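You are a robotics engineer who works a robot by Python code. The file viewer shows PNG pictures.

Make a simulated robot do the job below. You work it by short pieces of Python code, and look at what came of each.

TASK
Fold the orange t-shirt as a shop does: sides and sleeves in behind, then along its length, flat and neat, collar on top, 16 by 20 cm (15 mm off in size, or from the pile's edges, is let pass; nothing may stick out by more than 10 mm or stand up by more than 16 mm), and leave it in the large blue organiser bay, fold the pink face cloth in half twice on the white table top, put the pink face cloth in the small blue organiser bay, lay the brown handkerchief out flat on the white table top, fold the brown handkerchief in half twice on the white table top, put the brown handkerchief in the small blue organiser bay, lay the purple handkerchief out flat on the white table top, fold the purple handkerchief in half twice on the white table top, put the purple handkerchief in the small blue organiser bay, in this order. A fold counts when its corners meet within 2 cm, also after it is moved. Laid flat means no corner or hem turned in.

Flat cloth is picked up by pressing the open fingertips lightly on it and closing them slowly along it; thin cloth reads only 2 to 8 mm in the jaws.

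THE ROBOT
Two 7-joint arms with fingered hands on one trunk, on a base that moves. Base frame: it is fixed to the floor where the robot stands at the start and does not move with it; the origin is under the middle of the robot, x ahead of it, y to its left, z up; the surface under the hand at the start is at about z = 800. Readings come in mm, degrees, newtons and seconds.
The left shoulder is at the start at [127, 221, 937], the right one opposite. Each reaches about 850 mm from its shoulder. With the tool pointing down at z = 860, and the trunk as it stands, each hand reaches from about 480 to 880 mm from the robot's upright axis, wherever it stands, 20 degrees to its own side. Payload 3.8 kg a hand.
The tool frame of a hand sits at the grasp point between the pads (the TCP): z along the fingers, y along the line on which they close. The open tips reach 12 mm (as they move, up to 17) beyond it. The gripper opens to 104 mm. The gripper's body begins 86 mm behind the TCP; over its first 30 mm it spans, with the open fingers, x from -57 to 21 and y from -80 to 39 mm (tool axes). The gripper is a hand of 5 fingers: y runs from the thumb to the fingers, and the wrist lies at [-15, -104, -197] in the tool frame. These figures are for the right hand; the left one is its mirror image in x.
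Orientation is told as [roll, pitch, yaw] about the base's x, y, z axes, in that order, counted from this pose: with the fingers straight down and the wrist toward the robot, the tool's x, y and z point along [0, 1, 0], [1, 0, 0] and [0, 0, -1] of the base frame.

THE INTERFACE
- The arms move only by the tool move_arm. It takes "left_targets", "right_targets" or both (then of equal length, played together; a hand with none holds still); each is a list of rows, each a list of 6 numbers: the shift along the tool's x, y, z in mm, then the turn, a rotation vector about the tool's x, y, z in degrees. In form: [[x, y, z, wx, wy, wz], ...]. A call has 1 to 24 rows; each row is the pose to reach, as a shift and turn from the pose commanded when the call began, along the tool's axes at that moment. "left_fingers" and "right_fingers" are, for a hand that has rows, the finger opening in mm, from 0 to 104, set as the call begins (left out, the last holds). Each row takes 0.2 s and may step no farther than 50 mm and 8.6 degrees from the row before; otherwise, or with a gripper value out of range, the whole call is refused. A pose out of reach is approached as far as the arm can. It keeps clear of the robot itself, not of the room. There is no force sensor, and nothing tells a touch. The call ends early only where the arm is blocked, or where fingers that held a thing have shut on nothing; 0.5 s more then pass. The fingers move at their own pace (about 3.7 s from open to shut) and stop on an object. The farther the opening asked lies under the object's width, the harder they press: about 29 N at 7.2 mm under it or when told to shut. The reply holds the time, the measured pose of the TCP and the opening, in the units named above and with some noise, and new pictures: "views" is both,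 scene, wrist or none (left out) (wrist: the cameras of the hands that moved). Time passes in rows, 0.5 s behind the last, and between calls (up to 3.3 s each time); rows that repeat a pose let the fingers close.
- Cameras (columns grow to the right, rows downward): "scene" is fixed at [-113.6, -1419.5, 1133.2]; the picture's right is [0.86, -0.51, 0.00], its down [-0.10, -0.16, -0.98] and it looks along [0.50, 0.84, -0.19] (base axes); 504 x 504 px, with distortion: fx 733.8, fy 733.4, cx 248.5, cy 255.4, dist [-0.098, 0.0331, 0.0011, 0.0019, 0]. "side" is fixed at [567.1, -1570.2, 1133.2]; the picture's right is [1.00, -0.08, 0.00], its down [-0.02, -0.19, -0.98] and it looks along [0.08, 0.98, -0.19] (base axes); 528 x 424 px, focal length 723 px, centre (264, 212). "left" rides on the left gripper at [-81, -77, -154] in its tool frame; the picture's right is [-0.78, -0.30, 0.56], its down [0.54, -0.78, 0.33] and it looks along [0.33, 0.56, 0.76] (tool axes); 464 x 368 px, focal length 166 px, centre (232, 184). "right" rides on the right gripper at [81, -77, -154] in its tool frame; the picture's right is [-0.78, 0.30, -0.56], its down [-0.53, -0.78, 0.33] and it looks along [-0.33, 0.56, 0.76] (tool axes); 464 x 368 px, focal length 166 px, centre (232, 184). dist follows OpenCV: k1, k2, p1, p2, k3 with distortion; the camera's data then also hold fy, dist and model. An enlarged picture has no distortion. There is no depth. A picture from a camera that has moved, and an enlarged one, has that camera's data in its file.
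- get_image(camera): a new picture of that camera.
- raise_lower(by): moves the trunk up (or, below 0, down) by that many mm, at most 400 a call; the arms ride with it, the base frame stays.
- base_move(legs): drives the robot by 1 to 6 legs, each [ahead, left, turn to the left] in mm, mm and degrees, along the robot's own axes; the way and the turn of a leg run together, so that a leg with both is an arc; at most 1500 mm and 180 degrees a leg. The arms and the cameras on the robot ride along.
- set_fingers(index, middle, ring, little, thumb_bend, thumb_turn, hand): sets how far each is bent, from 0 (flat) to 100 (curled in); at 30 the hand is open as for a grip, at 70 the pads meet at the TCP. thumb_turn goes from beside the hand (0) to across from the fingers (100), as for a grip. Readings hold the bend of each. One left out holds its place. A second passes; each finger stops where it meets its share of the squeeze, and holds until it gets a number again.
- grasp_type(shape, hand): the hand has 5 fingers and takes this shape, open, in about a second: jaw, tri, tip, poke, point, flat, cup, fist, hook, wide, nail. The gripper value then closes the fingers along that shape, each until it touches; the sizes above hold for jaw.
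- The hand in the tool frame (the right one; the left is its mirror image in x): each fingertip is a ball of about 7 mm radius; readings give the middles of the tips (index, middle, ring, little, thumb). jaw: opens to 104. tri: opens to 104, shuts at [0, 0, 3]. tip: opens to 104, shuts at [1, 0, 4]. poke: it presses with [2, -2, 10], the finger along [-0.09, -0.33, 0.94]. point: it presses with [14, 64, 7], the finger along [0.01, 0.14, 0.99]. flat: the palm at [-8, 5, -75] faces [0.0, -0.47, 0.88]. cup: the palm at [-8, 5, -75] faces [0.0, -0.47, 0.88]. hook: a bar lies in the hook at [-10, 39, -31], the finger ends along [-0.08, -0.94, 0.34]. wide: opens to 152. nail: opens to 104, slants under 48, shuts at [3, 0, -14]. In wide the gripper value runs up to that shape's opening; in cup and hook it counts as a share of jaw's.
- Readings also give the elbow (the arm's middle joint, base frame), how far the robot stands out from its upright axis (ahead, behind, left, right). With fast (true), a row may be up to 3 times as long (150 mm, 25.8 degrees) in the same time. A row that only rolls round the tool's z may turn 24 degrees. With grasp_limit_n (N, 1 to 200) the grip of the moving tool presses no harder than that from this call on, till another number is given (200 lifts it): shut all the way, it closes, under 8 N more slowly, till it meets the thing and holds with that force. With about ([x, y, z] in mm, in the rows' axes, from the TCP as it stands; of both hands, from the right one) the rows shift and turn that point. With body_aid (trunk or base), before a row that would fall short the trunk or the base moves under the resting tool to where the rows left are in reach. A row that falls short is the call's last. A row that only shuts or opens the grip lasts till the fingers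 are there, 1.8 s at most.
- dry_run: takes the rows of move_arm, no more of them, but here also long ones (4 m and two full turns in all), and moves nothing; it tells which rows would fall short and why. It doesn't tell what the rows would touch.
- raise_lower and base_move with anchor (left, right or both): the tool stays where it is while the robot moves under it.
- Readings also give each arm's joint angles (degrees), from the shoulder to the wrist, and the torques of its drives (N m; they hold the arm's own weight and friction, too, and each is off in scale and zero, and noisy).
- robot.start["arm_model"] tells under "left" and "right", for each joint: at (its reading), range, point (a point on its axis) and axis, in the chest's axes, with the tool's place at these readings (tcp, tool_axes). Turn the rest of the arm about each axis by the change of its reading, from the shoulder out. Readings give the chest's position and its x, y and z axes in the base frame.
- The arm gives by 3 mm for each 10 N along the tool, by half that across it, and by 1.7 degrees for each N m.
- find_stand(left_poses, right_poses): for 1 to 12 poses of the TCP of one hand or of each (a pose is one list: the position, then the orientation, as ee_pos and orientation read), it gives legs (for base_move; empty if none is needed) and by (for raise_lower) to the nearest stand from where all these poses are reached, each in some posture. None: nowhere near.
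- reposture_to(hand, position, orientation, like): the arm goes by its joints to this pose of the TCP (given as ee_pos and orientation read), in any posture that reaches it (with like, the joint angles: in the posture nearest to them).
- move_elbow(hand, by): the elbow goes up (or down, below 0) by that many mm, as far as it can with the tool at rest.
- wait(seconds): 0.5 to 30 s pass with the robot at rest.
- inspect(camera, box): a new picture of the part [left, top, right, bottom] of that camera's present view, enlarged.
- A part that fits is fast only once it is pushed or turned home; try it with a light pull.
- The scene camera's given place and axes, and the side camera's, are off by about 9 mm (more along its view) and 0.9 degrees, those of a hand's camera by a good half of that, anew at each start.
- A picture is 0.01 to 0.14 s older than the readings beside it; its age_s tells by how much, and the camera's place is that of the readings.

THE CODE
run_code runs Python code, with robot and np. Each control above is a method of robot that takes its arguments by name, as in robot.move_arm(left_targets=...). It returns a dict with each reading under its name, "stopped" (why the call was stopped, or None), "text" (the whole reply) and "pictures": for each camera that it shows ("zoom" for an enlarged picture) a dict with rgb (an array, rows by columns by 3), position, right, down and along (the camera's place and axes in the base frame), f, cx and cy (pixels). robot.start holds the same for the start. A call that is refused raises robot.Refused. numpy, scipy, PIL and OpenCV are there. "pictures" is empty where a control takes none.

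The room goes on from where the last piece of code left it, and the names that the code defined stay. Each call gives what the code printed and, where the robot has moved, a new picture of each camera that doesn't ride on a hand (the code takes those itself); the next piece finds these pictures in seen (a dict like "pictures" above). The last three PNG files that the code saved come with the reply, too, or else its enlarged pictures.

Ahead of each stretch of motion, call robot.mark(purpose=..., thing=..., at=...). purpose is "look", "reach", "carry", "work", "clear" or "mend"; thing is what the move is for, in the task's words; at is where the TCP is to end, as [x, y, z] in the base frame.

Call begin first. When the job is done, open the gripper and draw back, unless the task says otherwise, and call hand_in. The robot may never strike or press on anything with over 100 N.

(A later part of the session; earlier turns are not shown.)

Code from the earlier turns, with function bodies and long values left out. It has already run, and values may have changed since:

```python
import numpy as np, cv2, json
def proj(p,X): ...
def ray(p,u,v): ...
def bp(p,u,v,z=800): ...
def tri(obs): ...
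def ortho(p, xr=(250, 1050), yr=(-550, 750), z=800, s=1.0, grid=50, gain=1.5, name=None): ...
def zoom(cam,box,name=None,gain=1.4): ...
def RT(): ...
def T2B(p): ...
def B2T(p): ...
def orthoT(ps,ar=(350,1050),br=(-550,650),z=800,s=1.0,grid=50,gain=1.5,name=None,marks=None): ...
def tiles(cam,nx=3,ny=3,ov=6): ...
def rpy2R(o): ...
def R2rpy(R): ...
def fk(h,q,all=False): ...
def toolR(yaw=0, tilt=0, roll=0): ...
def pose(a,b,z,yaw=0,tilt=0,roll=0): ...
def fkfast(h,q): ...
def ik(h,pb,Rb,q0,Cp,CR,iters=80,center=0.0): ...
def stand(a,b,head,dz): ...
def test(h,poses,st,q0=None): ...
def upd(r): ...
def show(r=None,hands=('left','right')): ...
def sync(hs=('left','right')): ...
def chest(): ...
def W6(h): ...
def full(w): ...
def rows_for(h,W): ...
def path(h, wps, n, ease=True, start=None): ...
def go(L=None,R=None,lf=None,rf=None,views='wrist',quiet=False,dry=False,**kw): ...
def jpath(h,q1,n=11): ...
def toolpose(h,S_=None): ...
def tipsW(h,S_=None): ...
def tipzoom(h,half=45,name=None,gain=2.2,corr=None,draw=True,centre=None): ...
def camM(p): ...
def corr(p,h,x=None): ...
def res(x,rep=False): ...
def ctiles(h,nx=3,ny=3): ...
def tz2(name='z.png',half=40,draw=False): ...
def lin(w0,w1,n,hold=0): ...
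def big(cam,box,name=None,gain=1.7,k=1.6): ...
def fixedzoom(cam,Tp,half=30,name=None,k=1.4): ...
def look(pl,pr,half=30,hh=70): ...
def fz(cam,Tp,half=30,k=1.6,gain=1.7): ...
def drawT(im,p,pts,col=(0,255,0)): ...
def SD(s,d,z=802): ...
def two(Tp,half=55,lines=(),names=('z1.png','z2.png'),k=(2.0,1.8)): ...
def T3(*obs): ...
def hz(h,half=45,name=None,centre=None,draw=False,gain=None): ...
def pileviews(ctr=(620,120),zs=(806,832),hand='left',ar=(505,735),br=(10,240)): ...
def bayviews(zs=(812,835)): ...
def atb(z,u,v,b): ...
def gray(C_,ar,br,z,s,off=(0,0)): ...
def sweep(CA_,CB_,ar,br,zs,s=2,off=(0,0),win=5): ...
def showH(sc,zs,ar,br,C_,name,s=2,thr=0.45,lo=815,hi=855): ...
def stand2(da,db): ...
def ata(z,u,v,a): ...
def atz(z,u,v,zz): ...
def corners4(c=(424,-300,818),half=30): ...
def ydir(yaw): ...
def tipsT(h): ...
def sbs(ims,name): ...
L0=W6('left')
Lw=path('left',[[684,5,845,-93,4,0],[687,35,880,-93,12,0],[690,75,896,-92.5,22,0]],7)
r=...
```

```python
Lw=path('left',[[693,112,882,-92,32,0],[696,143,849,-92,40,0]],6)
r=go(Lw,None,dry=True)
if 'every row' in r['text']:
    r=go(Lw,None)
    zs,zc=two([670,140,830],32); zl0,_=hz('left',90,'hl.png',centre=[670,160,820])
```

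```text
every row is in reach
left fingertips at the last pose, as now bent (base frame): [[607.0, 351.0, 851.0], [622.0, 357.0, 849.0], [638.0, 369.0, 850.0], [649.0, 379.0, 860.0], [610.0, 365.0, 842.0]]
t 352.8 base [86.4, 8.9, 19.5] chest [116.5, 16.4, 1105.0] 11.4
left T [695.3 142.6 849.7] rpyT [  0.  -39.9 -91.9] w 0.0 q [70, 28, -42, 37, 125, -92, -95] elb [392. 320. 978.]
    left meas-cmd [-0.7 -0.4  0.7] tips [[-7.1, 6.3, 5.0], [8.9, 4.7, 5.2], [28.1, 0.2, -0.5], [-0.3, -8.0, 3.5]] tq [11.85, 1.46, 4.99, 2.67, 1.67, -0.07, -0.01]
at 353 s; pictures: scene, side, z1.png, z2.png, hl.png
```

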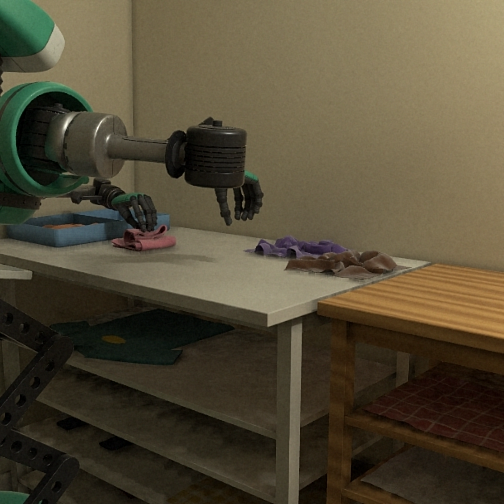

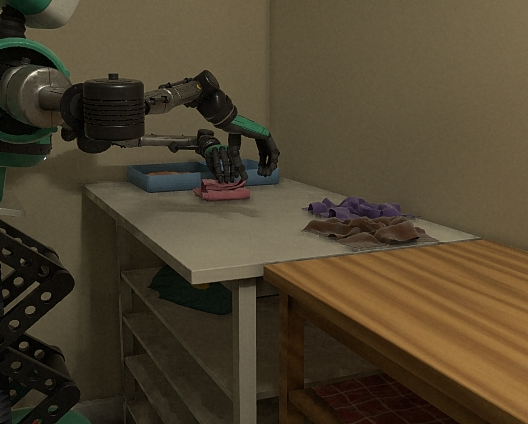

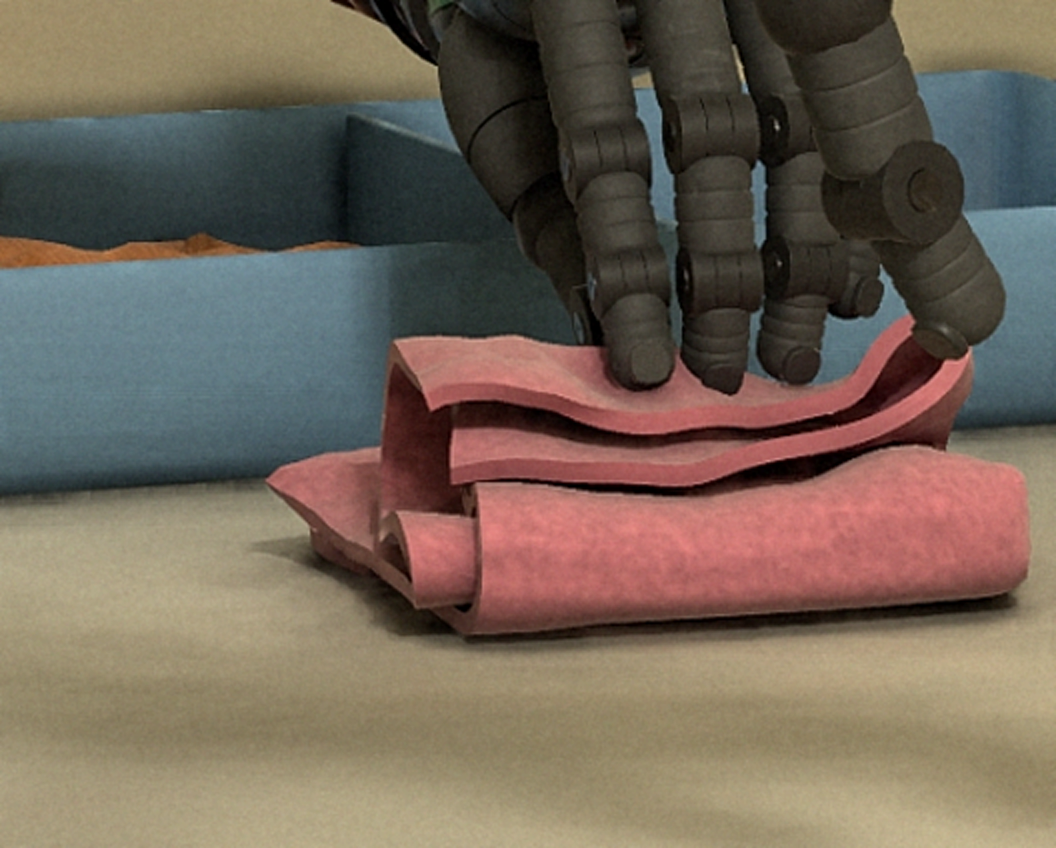

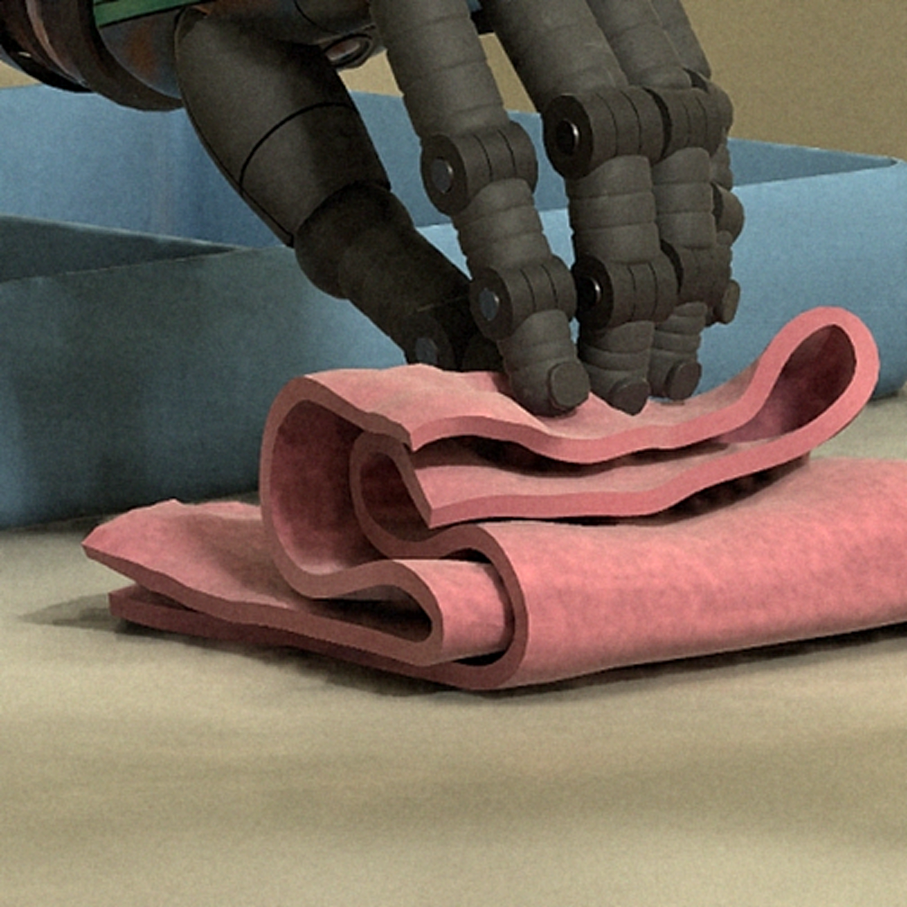

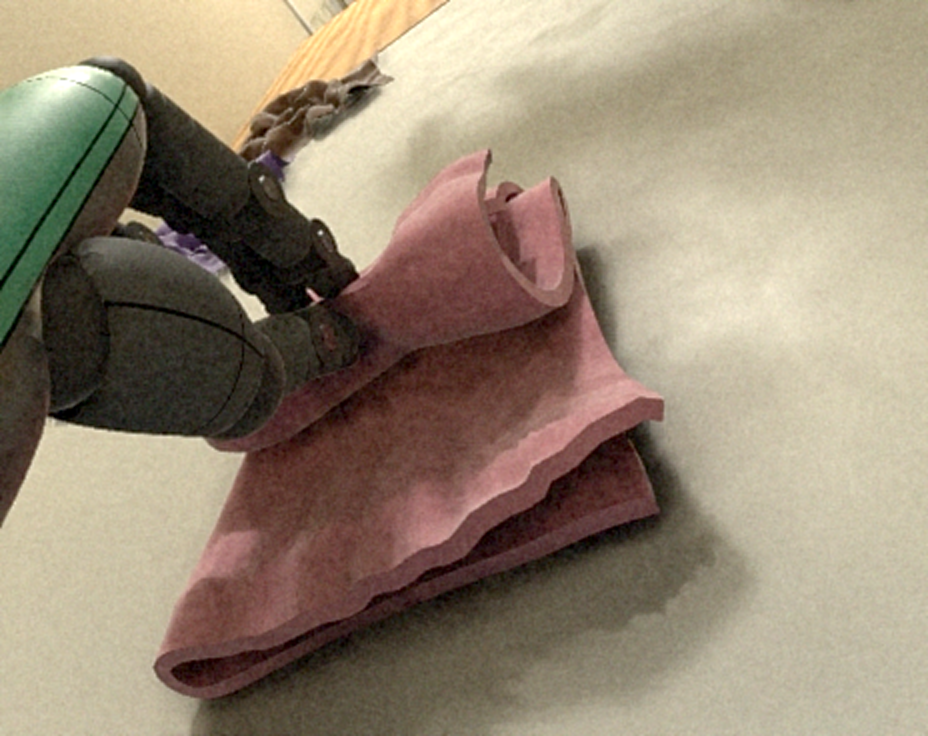

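```python
T3((zs,477,560),(zc,520,600)); T3((zs,410,560),(zc,436,615))
T3((zs,430,397),(zc,412,435)); T3((zs,452,472),(zc,432,515)); T3((zs,268,481),(zc,85,545)); T3((zs,312,540),(zc,110,605))
def trace(z,pts,a0,a1=None):
    o=B2T(z['position']); out=[]
    for i,(u,v) in enumerate(pts):
        a=a0[i] if hasattr(a0,'__len__') else a0
        d=B2T(ray(z,u,v)); out.append(o+d*(a-o[0])/d[0])
    out=np.array(out); s=np.r_[0,np.cumsum(np.linalg.norm(np.diff(out,axis=0),axis=1))]
    return np.round(np.c_[out,s],1)
print(trace(zc,[(85,548),(140,577),(240,607),(330,628),(415,655),(437,625),(405,580),(380,572),(320,590),(275,545),(266,470),(280,400),(310,388),(360,415),(412,440)],[632,631,630,629,628,628,628,628,628,628,628,628,628,628,628]))
print(trace(zc,[(110,608),(200,622),(330,645),(420,668),(490,680),(520,630),(510,560),(470,533),(410,548),(370,520),(357,470),(372,440),(400,455),(432,515)],[644,642,640,638,637,637,637,637,637,637,637,637,637,637]))
```

```text
[637.5  85.3 814.8] [array([-0.3, -3.8]), array([0.9, 3.8])]
[627.5  96.6 812.9] [array([-0.4,  0.5]), array([ 0.7, -0.9])]
[638.6 115.  842.3] [array([-0.4,  0.1]), array([ 0.7, -0.4])]
[643.  115.2 826.9] [array([-0.4, -0.5]), array([0.8, 0.2])]
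[632.6 201.8 812.9] [array([-0.4, -0.2]), array([ 0.7, -0.1])]
[644.6 210.1 798.7] [array([-0.4, -1.7]), array([0.8, 1.6])]
[[632.  201.1 812.5   0. ]
 [631.  184.  809.1  17.4]
 [630.  154.3 807.1  47.3]
 [629.  127.8 806.4  73.7]
 [628.  103.3 804.6  98.4]
 [628.   97.  810.8 107.2]
 [628.  105.5 818.  118.4]
 [628.  112.3 818.7 125.2]
 [628.  129.1 813.4 142.9]
 [628.  141.4 820.3 157. ]
 [628.  143.4 834.  170.7]
 [628.  138.9 847.3 184.8]
 [628.  130.4 850.4 193.9]
 [628.  116.7 846.9 208. ]
 [628.  102.6 843.9 222.5]]
[[644.  209.3 798.6   0. ]
 [642.  180.6 799.6  28.8]
 [640.  141.1 800.2  68.3]
 [638.  113.7 799.5  95.8]
 [637.   93.4 800.  116.2]
 [637.   84.9 810.1 129.4]
 [637.   87.2 822.6 142.1]
 [637.   97.9 826.3 153.5]
 [637.  114.5 821.7 170.7]
 [637.  125.4 825.6 182.3]
 [637.  128.7 834.5 191.7]
 [637.  124.3 840.5 199.2]
 [637.  116.6 838.5 207.1]
 [637.  108.2 828.5 220.2]]
at 353 s; pictures: none, as the robot has not moved
```

```python
zl0,_=hz('left',50,'hl.png',centre=[640,140,825])
T3((zs,380,440),(zc,263,450)); T3((zs,397,343),(zc,293,385)); T3((zs,378,540),(zc,300,582)); T3((zs,392,517),(zc,385,570))
```

```text
[644.6 164.  829.8] [array([ -0.2, -17.8]), array([ 1.8, 19.4])]
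[646.1 157.  846.6] [array([-0.5,  2. ]), array([ 0.7, -2.5])]
[637.7 146.4 810.2] [array([-0.3, -7.5]), array([1.2, 8. ])]
[629.3 112.4 819. ] [array([-0.4,  0.4]), array([ 0.7, -0.7])]
at 353 s; pictures: hl.png
```

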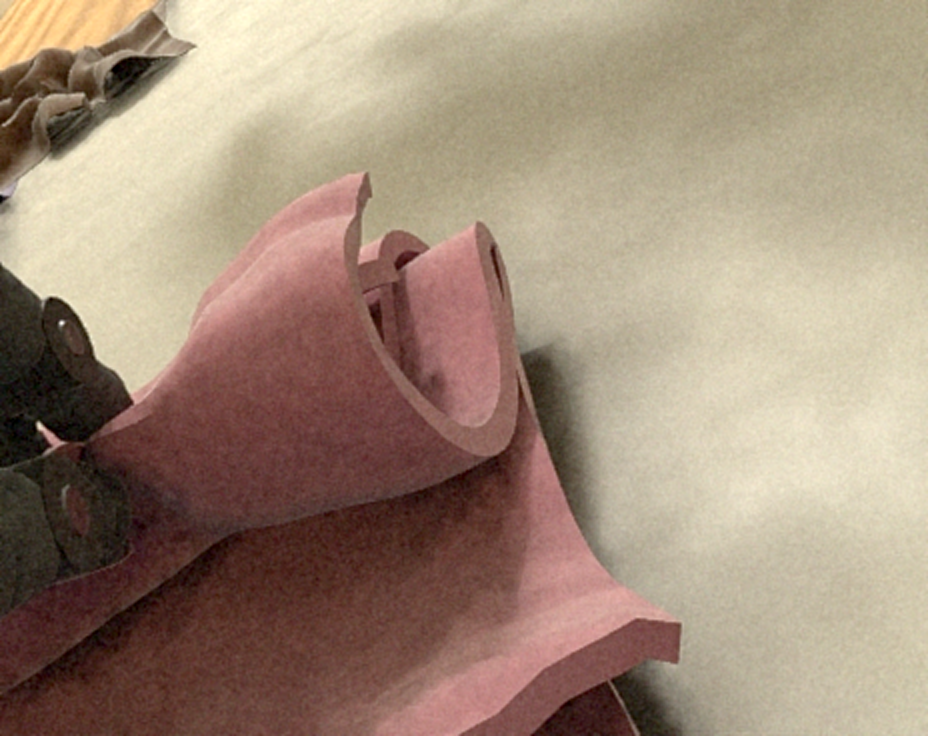

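```python
T3((zs,452,410),(zc,368,442)); 
zs2,zc2=two([720,110,825],32)
zr0,_=hz('right',40,'hr.png',centre=[700,100,820])
```

```text
[653.6 145.1 835.2] [array([-0.4, -3.8]), array([0.9, 3.8])]
at 353 s; pictures: z1.png, z2.png, hr.png
```

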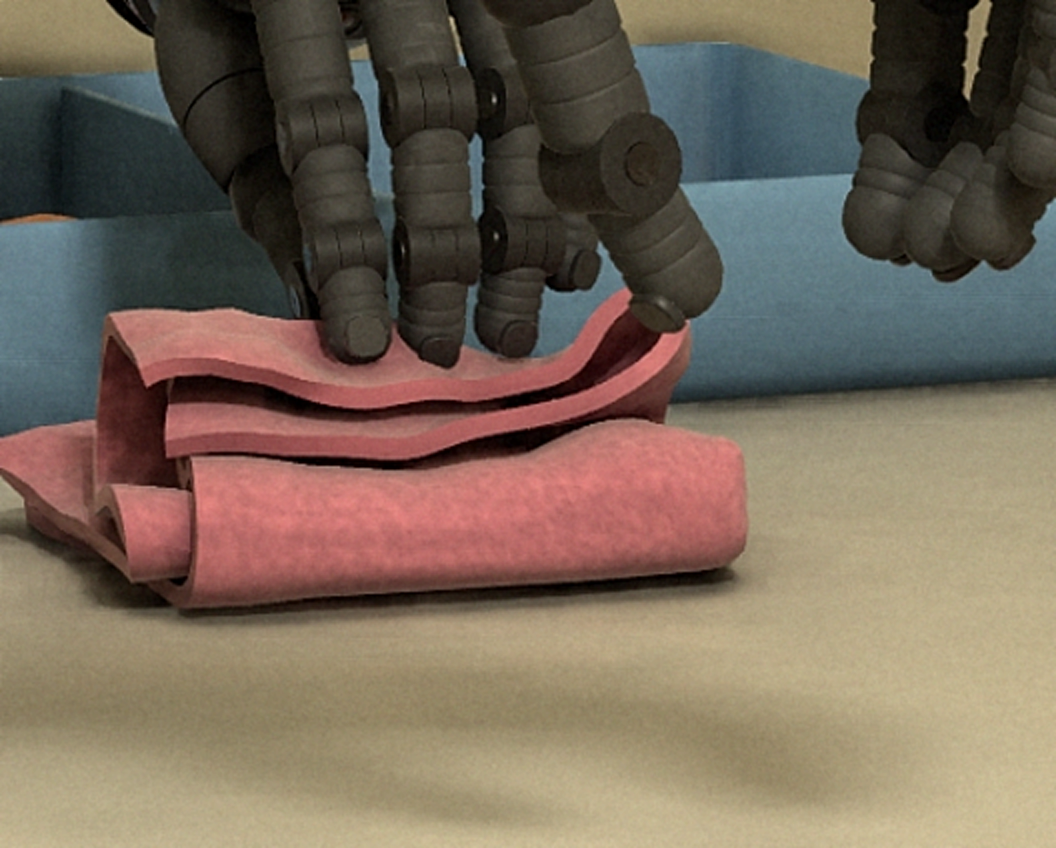

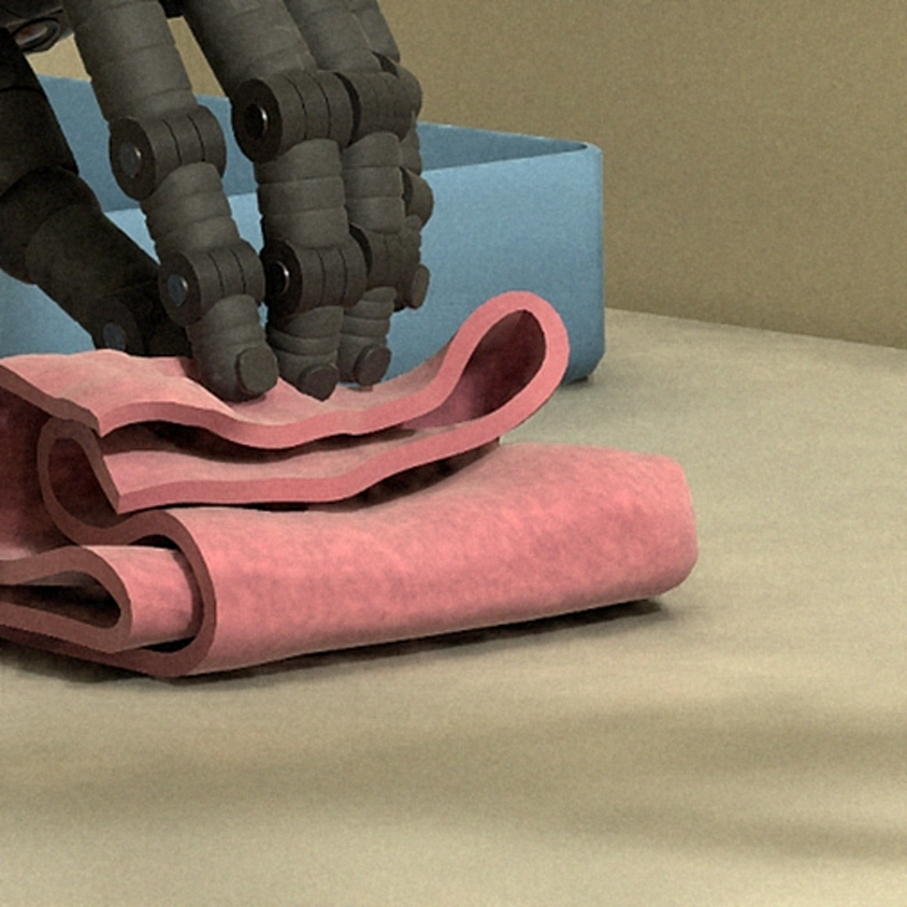

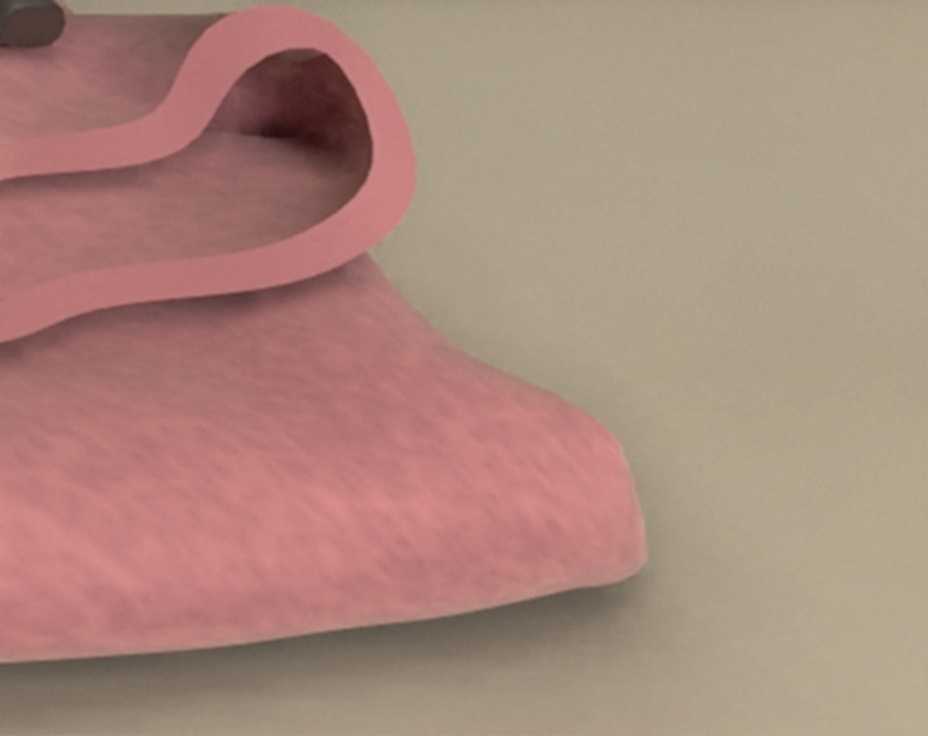

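```python
T3((zs2,746,500),(zc2,697,530)); T3((zs2,742,448),(zc2,680,465),(zr0,615,435)); T3((zs2,745,552),(zc2,692,575),(zr0,645,565)); T3((zs2,690,345),(zc2,566,345),(zr0,412,150))
```

```text
[753.1  80.2 812.6] [array([-0.6,  4.3]), array([ 0.6, -5. ])]
[706.1 -17.5 846.1] [array([-28.3, -23.5]), array([206.1, -32.2]), array([-117.9,   -6.5])]
[686.4 -48.9 831.4] [array([-64.3, -17.8]), array([242.1, -26.4]), array([-112.2,   -9.8])]
[749.   83.8 850.1] [array([ 28.3, -26.8]), array([ 99.3, -17.7]), array([-96.2,  -6.8])]
at 353 s; pictures: none, as the robot has not moved
```

```python
robot.mark(purpose='clear',thing='pink face cloth',at=list(map(float,T2B([690,225,890]))))
Lw=[[696,141,849,-92,40,0],[696,141,849,-92,39,0],[696,146,849,-92,37,0],[696,155,849,-92,34,0],[696,167,850,-92,31,0],[696,181,853,-92,28,0],[696,196,859,-91,25,0],[695,210,868,-88,22,0],[692,220,880,-82,19,0],[688,222,890,-75,16,0]]
r=go(Lw,None,dry=True)
if 'every row' in r['text']:
    r=go(Lw,None,lf=26)
    zs,zc=two([670,160,820],32); zl0,_=hz('left',90,'hl.png',centre=[680,160,820]); print(zl0['rgb'].shape)
```

```text
every row is in reach
left fingertips at the last pose, as now bent (base frame): [[576.0, 422.0, 888.0], [589.0, 433.0, 888.0], [601.0, 449.0, 891.0], [612.0, 458.0, 903.0], [574.0, 439.0, 886.0]]
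t 355.6 base [86.4, 8.9, 19.5] chest [116.5, 16.5, 1105.8] 11.4
left T [687.2 221.3 890.5] rpyT [  0.1 -15.7 -74.8] w 25.0 q [71, 50, -48, 71, 113, -76, -66] elb [ 336.  411. 1011.]
    left meas-cmd [-0.8 -0.7  0.5] tips [[-5.6, 20.1, 4.5], [10.6, 20.3, 4.3], [27.2, 20.5, 0.3], [0.3, -19.9, 3.2]] tq [9.88, 3.51, 9.18, 2.04, 1.27, 0.37, 0.04]
(368, 464, 3)
at 356 s; pictures: scene, side, z1.png, z2.png, hl.png
```

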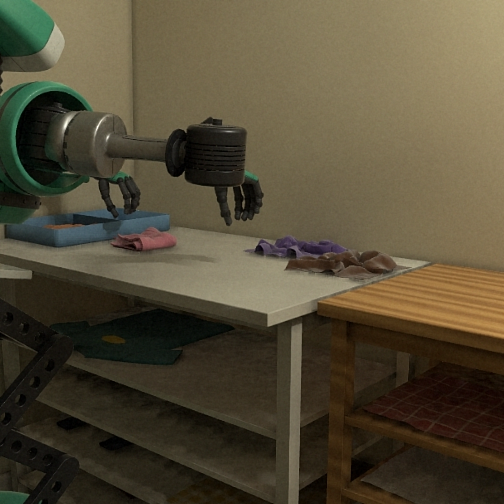

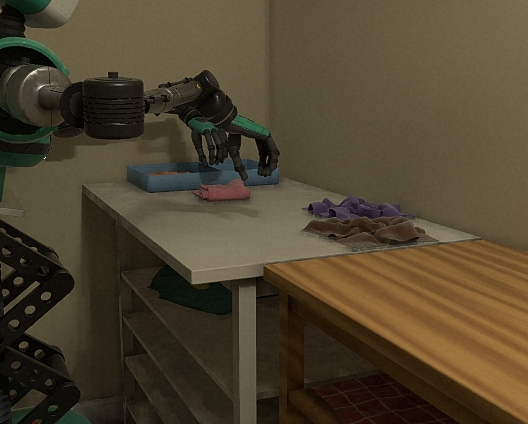

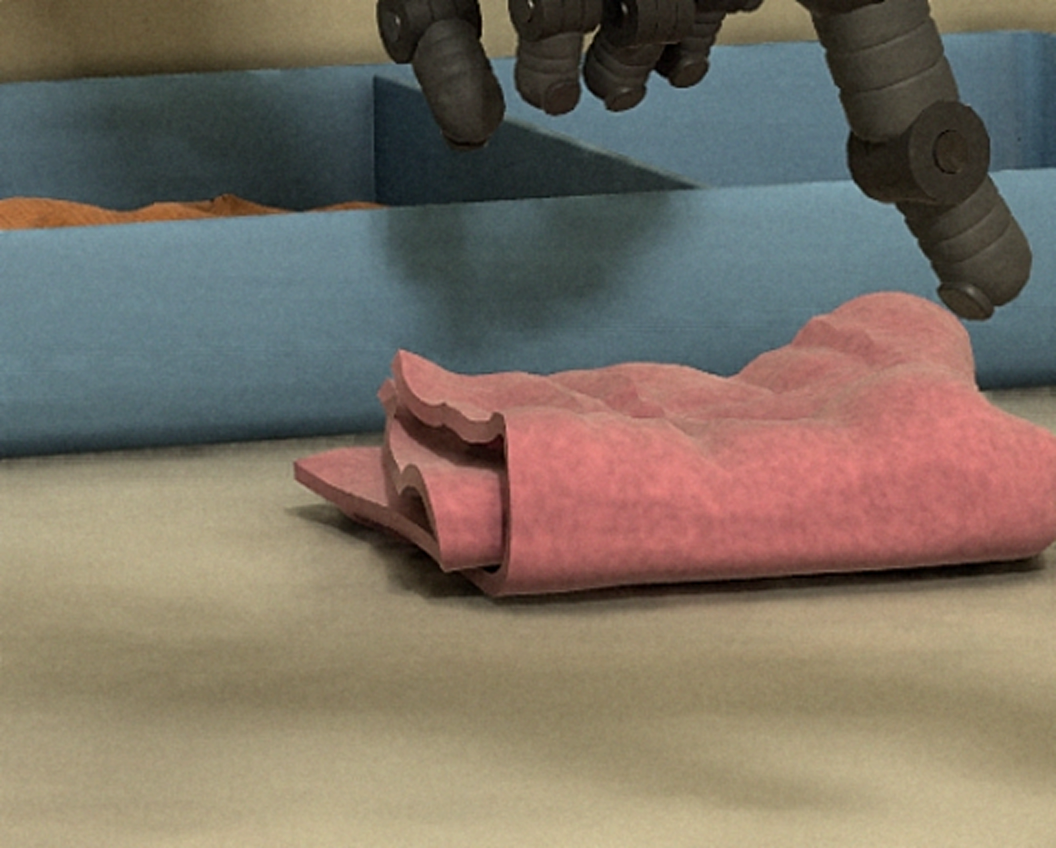

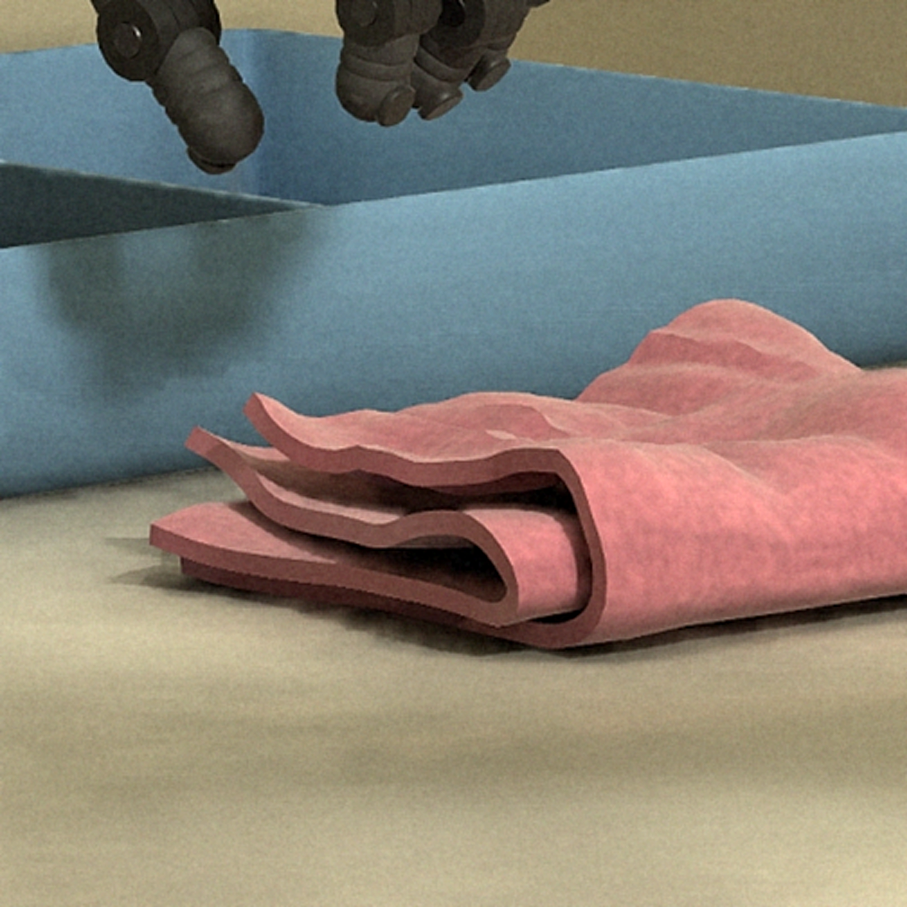

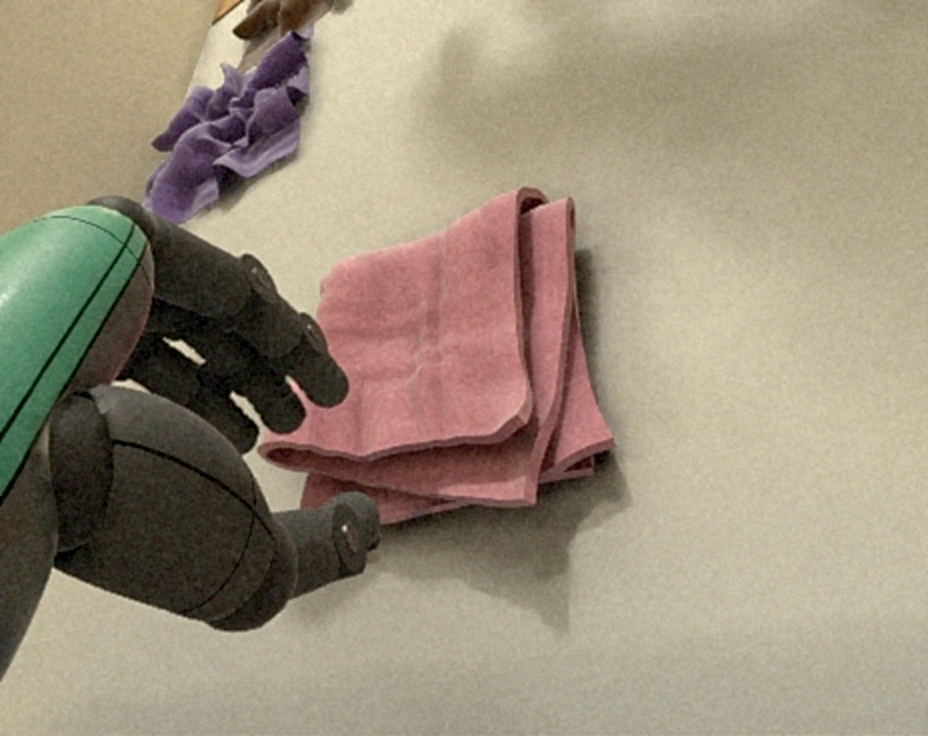

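```python
zl0,_=hz('left',32,'hl.png',centre=[650,205,825])
zs,imS=fz('side',[650,200,820],16,2.0); zc,imC=fz('scene',[650,200,820],16,1.8); sbs([imS,imC],'z0.png')
tl=ctiles('left'); orthoT(tl,(600,800),(50,250),832,4.0,10,1.8,'oL.png')
```

```text
at 356 s; pictures: hl.png, z0.png, oL.png
```

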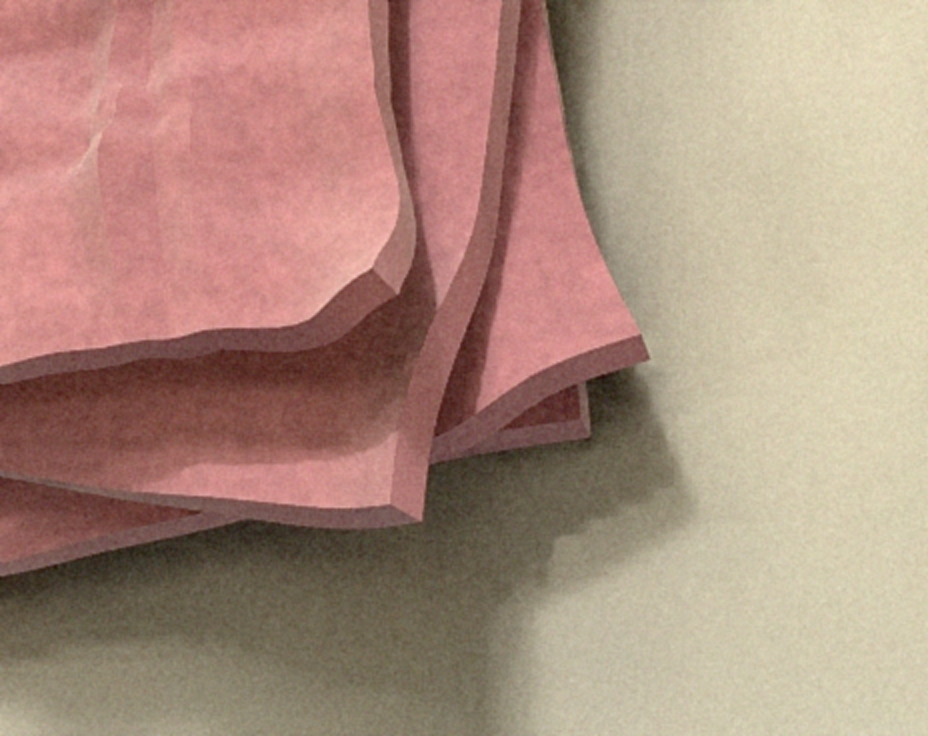

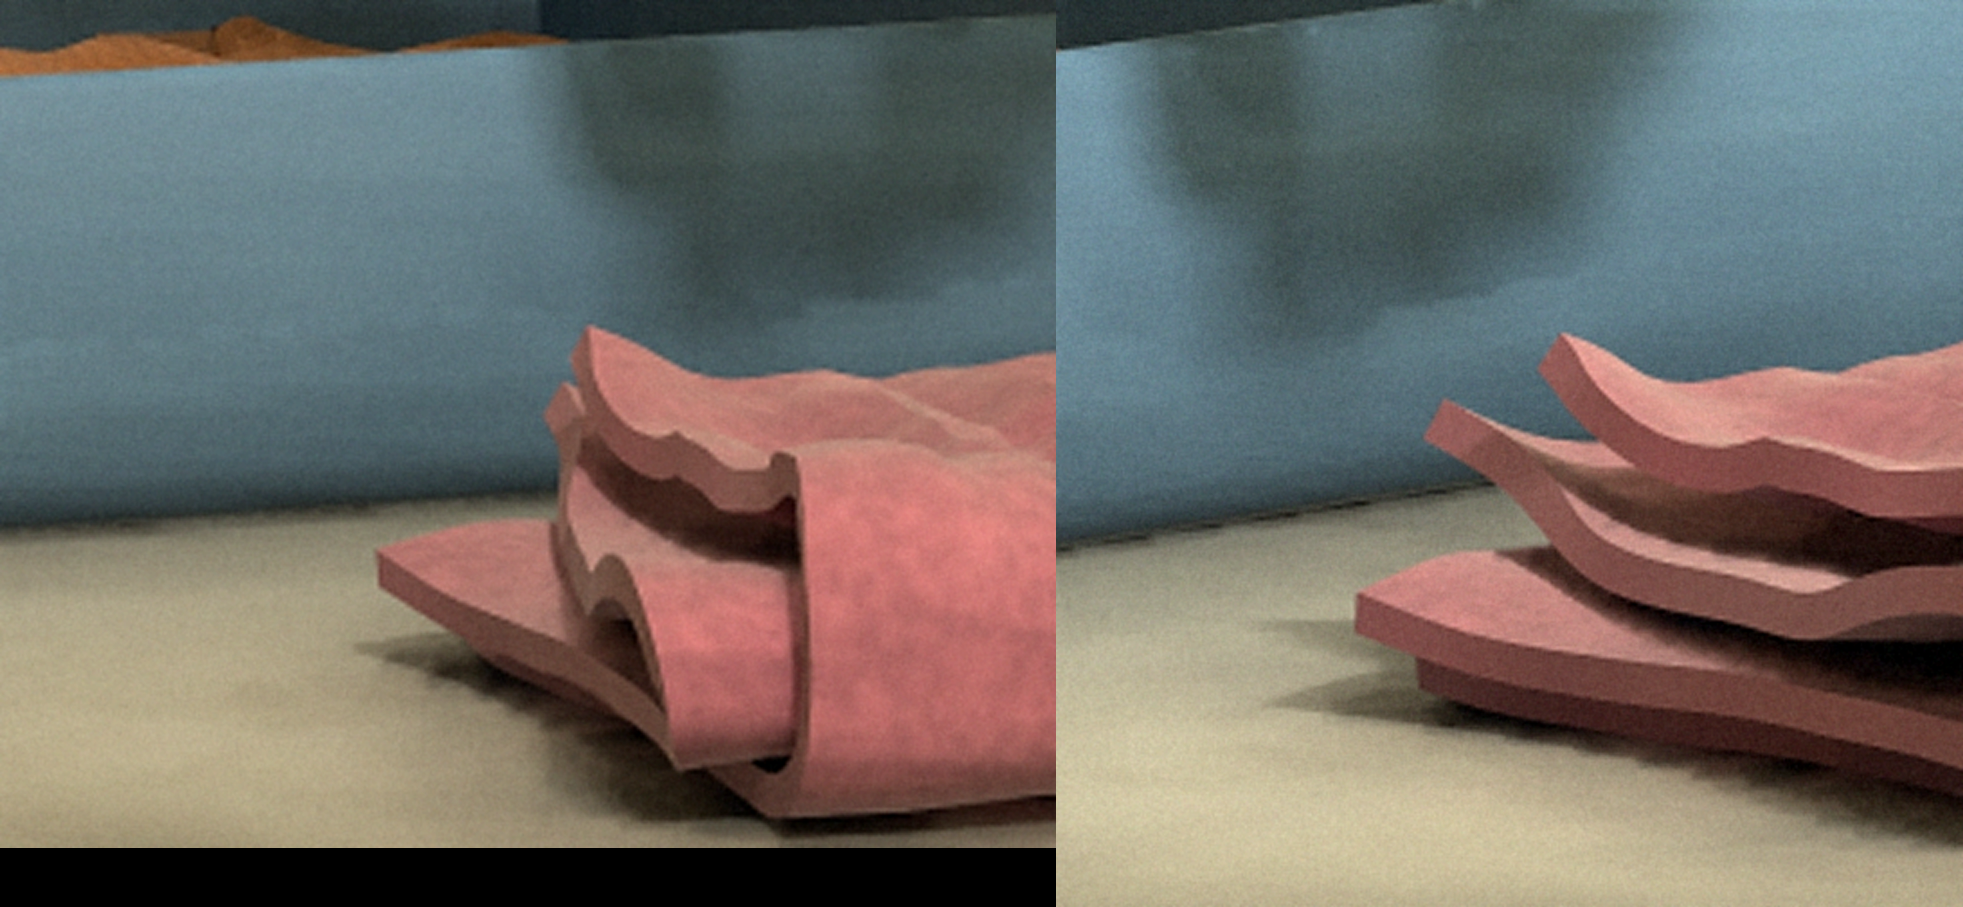

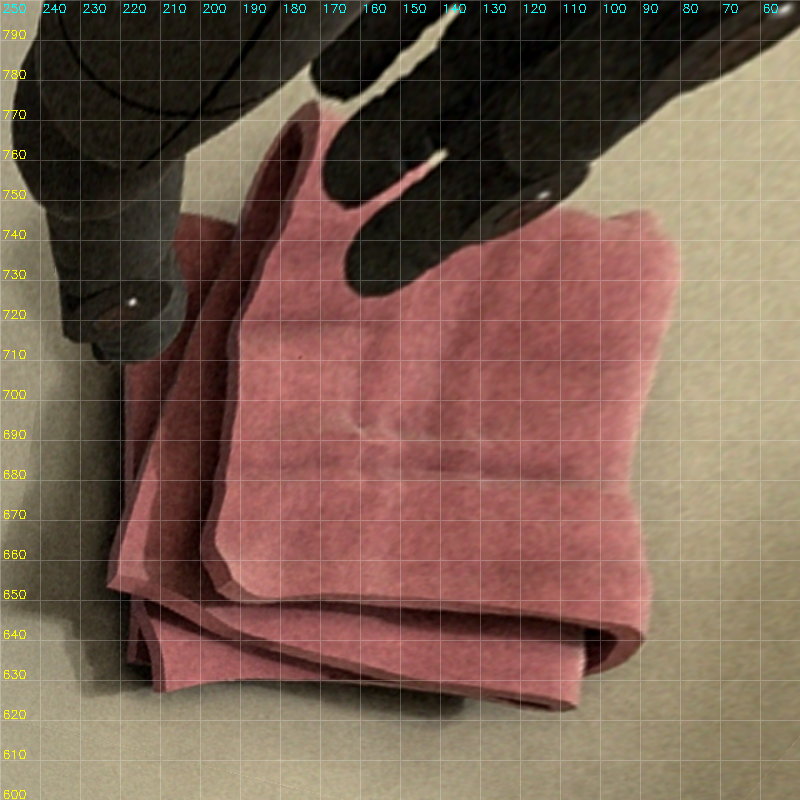

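```python
def TL(ps,pc,pl,zl,off=(0,0,6.0)):
    # fixed cams + left cam (left cam lowered by its told z error)
    zl2=dict(zl); zl2['position']=np.array(zl['position'])-T2B(np.array(off,float))
    obs=[]
    if ps: obs.append((zs,*ps))
    if pc: obs.append((zc,pc[0]-1056,pc[1]))
    if pl: obs.append((zl2,pl[0]/2,pl[1]/2))
    return T3(*obs)
c4=TL((582,343),(1552,353),(385,282),zl0)
c3=TL((555,397),(1436,420),(407,512),zl0)
c1=TL((378,568),(1357,614),(645,347),zl0)
c2=TL(None,(1418,670),(586,428),zl0)
import itertools
C=dict(c1=c1,c2=c2,c3=c3,c4=c4)
for p,q in itertools.combinations(C,2): print(p,q,round(np.linalg.norm((C[p]-C[q])[:2]),1),round(np.linalg.norm(C[p]-C[q]),1))
```

```text
[652.5 196.9 830. ] [array([-10.7,  -0.2]), array([11.2, -1. ]), array([-0.8,  1.4])]
[657.1 219.9 820.6] [array([-11.1,   0.8]), array([13.3, -2.7]), array([-0.2,  1.9])]
[631.5 200.7 807.2] [array([-6.9, -0.8]), array([12.9, -3.1]), array([2.1, 2. ])]
[641.6 205.1 800.1] [array([ 8.6, -4.1]), array([3.2, 1.6])]
c1 c2 11.0 13.1
c1 c3 32.0 34.7
c1 c4 21.4 31.2
c2 c3 21.5 29.7
c2 c4 13.7 32.8
c3 c4 23.5 25.3
at 356 s; pictures: none, as the robot has not moved
```

```python
def tcp_for(tipT,tip_tool,yaw,tilt,roll=0):
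    return list(np.array(tipT,float)-B2T(toolR(yaw,tilt,roll)@np.array(tip_tool,float)))+[yaw,tilt,roll]
def thumb(w): return [0.3,-(w/2+7.7),3.3]
wa=tcp_for([645,213,828],thumb(25),-60,38); print(np.round(wa,1))
robot.mark(purpose='mend',thing='pink face cloth',at=list(map(float,T2B(wa[:3]))))
Lw=path('left',[[662,215,868,-66,28,0],wa],6)
r=go(Lw,None,dry=True)
if 'every row' in r['text']:
    r=go(Lw,None)
    print(np.round(tipsT('left'),1))
    zl0,_=hz('left',40,'hl.png',centre=[650,200,830])
    zs,imS=fz('side',[650,200,825],20,2.0); zc,imC=fz('scene',[650,200,825],20,1.8); sbs([imS,imC],'z0.png')
```

```text
[651.7 200.8 843.  -60.   38.    0. ]
every row is in reach
left fingertips at the last pose, as now bent (base frame): [[560.0, 385.0, 853.0], [571.0, 398.0, 853.0], [580.0, 411.0, 856.0], [587.0, 427.0, 868.0], [540.0, 410.0, 829.0]]
t 357.3 base [86.4, 8.9, 19.5] chest [116.6, 16.8, 1104.1] 11.5
left T [651.  200.8 844.6] rpyT [  0.2 -37.8 -60.3] w 25.0 q [38, 62, -35, 91, 137, -45, -80] elb [241. 449. 971.]
    left meas-cmd [-0.6 -0.   1.6] tips [[-5.6, 20.1, 4.5], [10.6, 20.3, 4.3], [27.2, 20.5, 0.3], [0.3, -19.9, 3.2]] tq [7.14, 6.03, 9.88, 1.98, 1.26, 0.11, 0.0]
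[[655.4 181.8 853.3]
 [669.5 189.8 853.7]
 [682.8 200.1 857. ]
 [694.1 212.6 868.6]
 [644.5 212.9 829.9]]
at 357 s; pictures: scene, side, hl.png, z0.png
```

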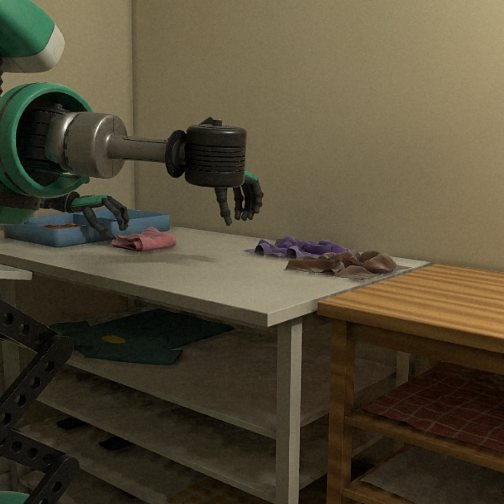

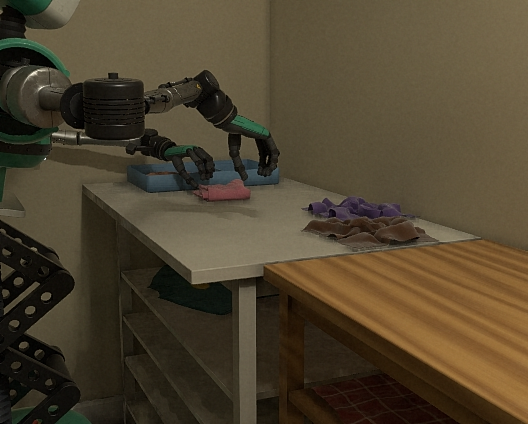

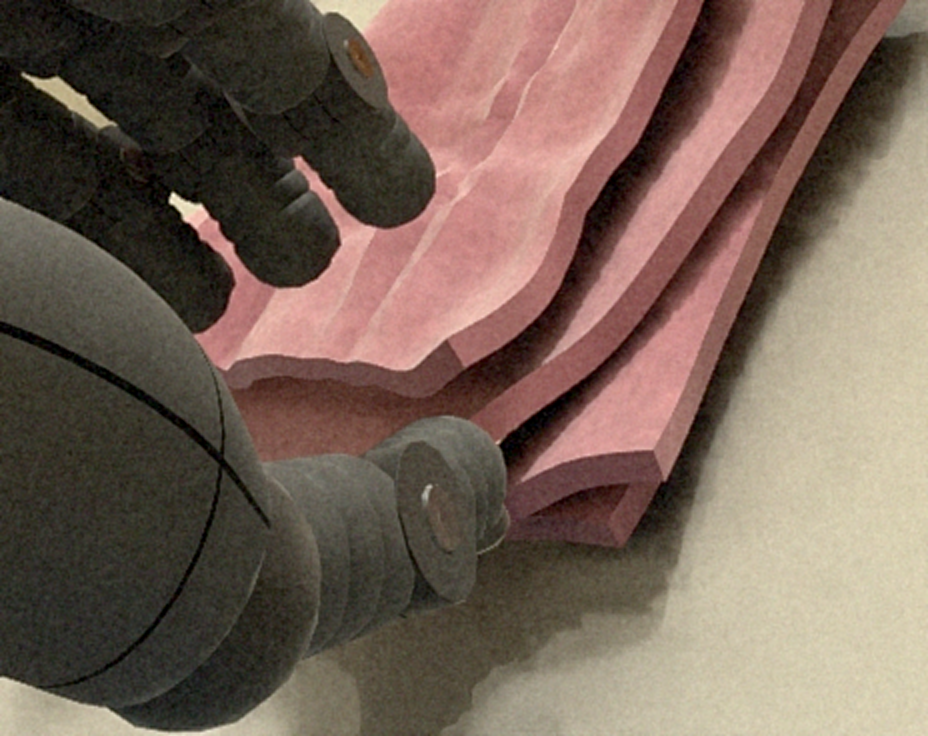

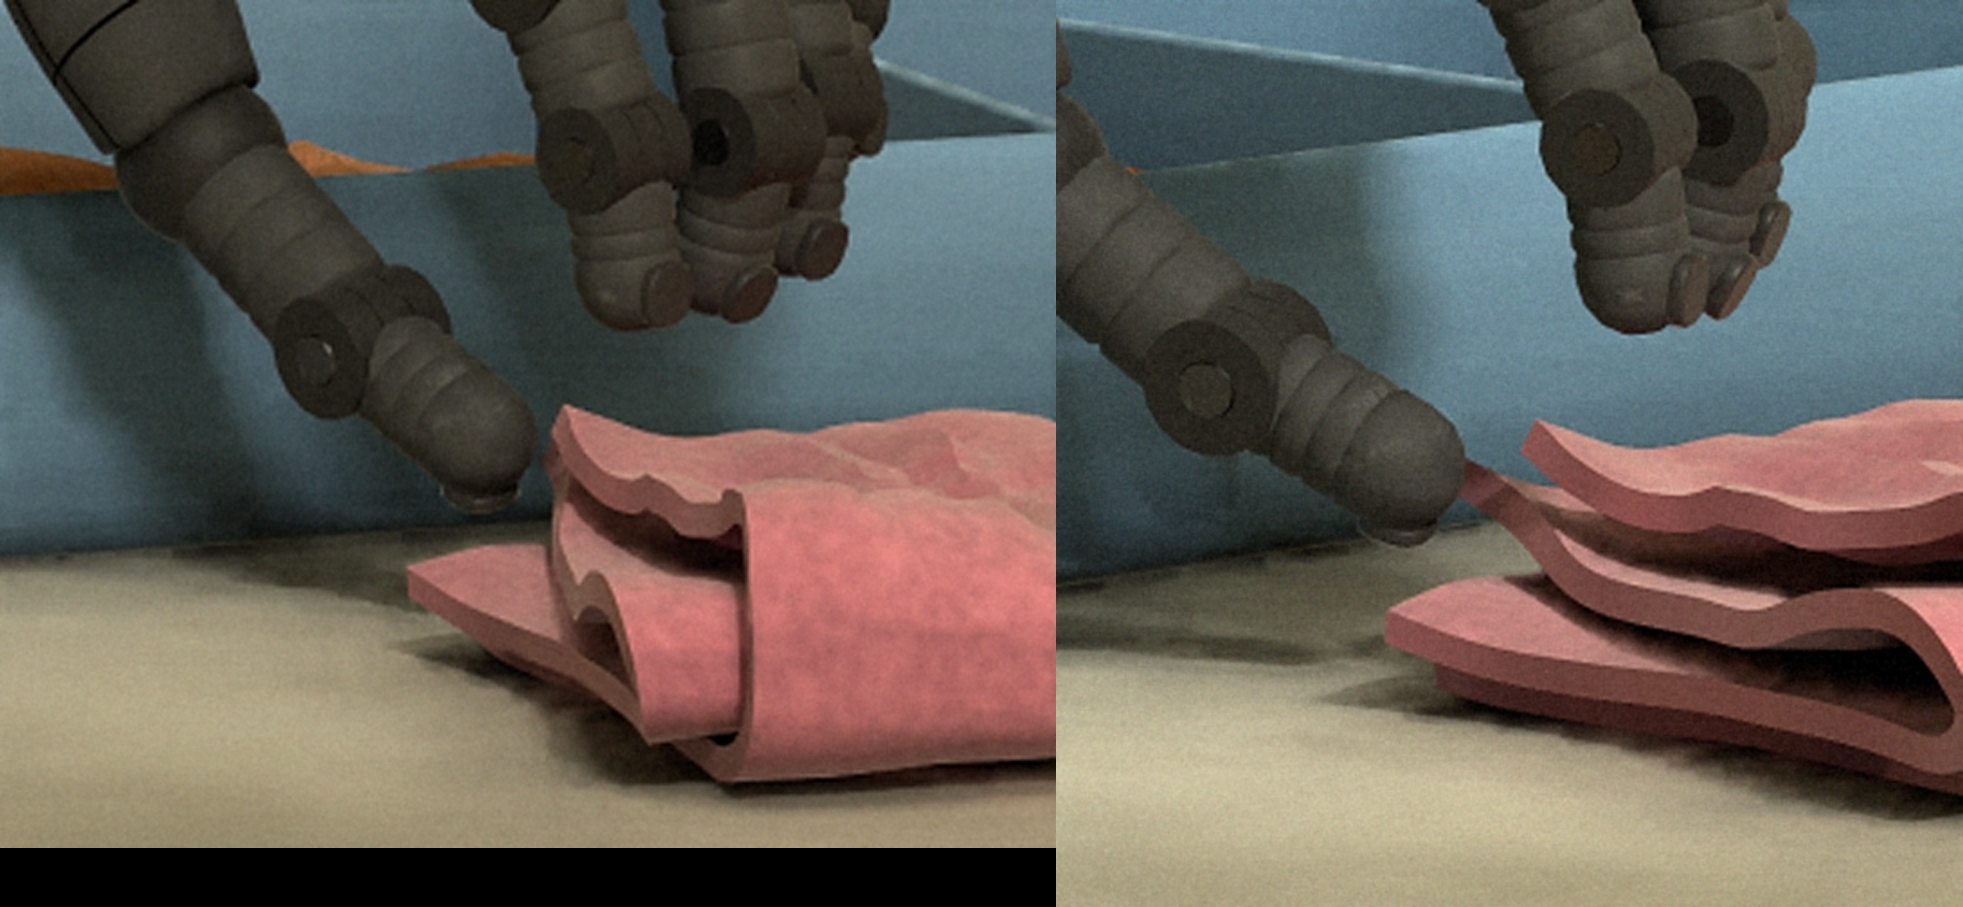

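```python
t=T3((zs,478,438),(zc,346,457)); c=T3((zs,560,418),(zc,475,437)); print(np.round(c-t,1))
T3((zs,610,495),(zc,580,510)); T3((zs,555,490),(zc,445,505)); T3((zs,557,560),(zc,510,575))
```

```text
[648.4 219.8 822.7] [array([-0.6, -3.8]), array([1.4, 3.7])]
[654.  202.8 826.8] [array([-0.7,  0.5]), array([ 1.2, -1. ])]
[  5.6 -17.    4.1]
[654.5 184.6 819.7] [array([-0.6, -2.5]), array([1.3, 2.2])]
[655.9 211.1 816.7] [array([-0.6, -5.4]), array([1.5, 5.5])]
[649.5 191.5 811.1] [array([-0.5, -7.5]), array([1.6, 7.8])]
at 357 s; pictures: none, as the robot has not moved
```

```python
w0=W6('left')
D=lambda a,b,z: np.array([a,b,z,0,0,0.])
r=go([w0+D(4,-6,1),w0+D(6,-8,-2),w0+D(7,-10,-5),w0+D(9,-15,-6)],None)
print(np.round(tipsT('left'),1))
zl0,_=hz('left',40,'hl.png',centre=[650,200,830])
zs,imS=fz('side',[650,200,825],20,2.0); zc,imC=fz('scene',[650,200,825],20,1.8); sbs([imS,imC],'z0.png')
```

```text
t 358.5 base [86.4, 8.9, 19.5] chest [116.7, 16.8, 1104.1] 11.5
left T [660.4 185.2 838.6] rpyT [  0.  -37.7 -60.3] w 25.0 q [41, 59, -36, 90, 134, -44, -78] elb [252. 441. 962.]
    left meas-cmd [-0.3 -0.6  1.6] tips [[-5.6, 20.1, 4.5], [10.6, 20.3, 4.3], [27.2, 20.5, 0.3], [0.3, -19.9, 3.2]] tq [7.5, 5.84, 9.45, 2.31, 1.12, 0.22, -0.04]
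[[664.7 166.2 847.3]
 [678.8 174.2 847.6]
 [692.1 184.4 850.9]
 [703.6 196.9 862.5]
 [653.8 197.3 823.9]]
at 358 s; pictures: scene, side, hl.png, z0.png
```

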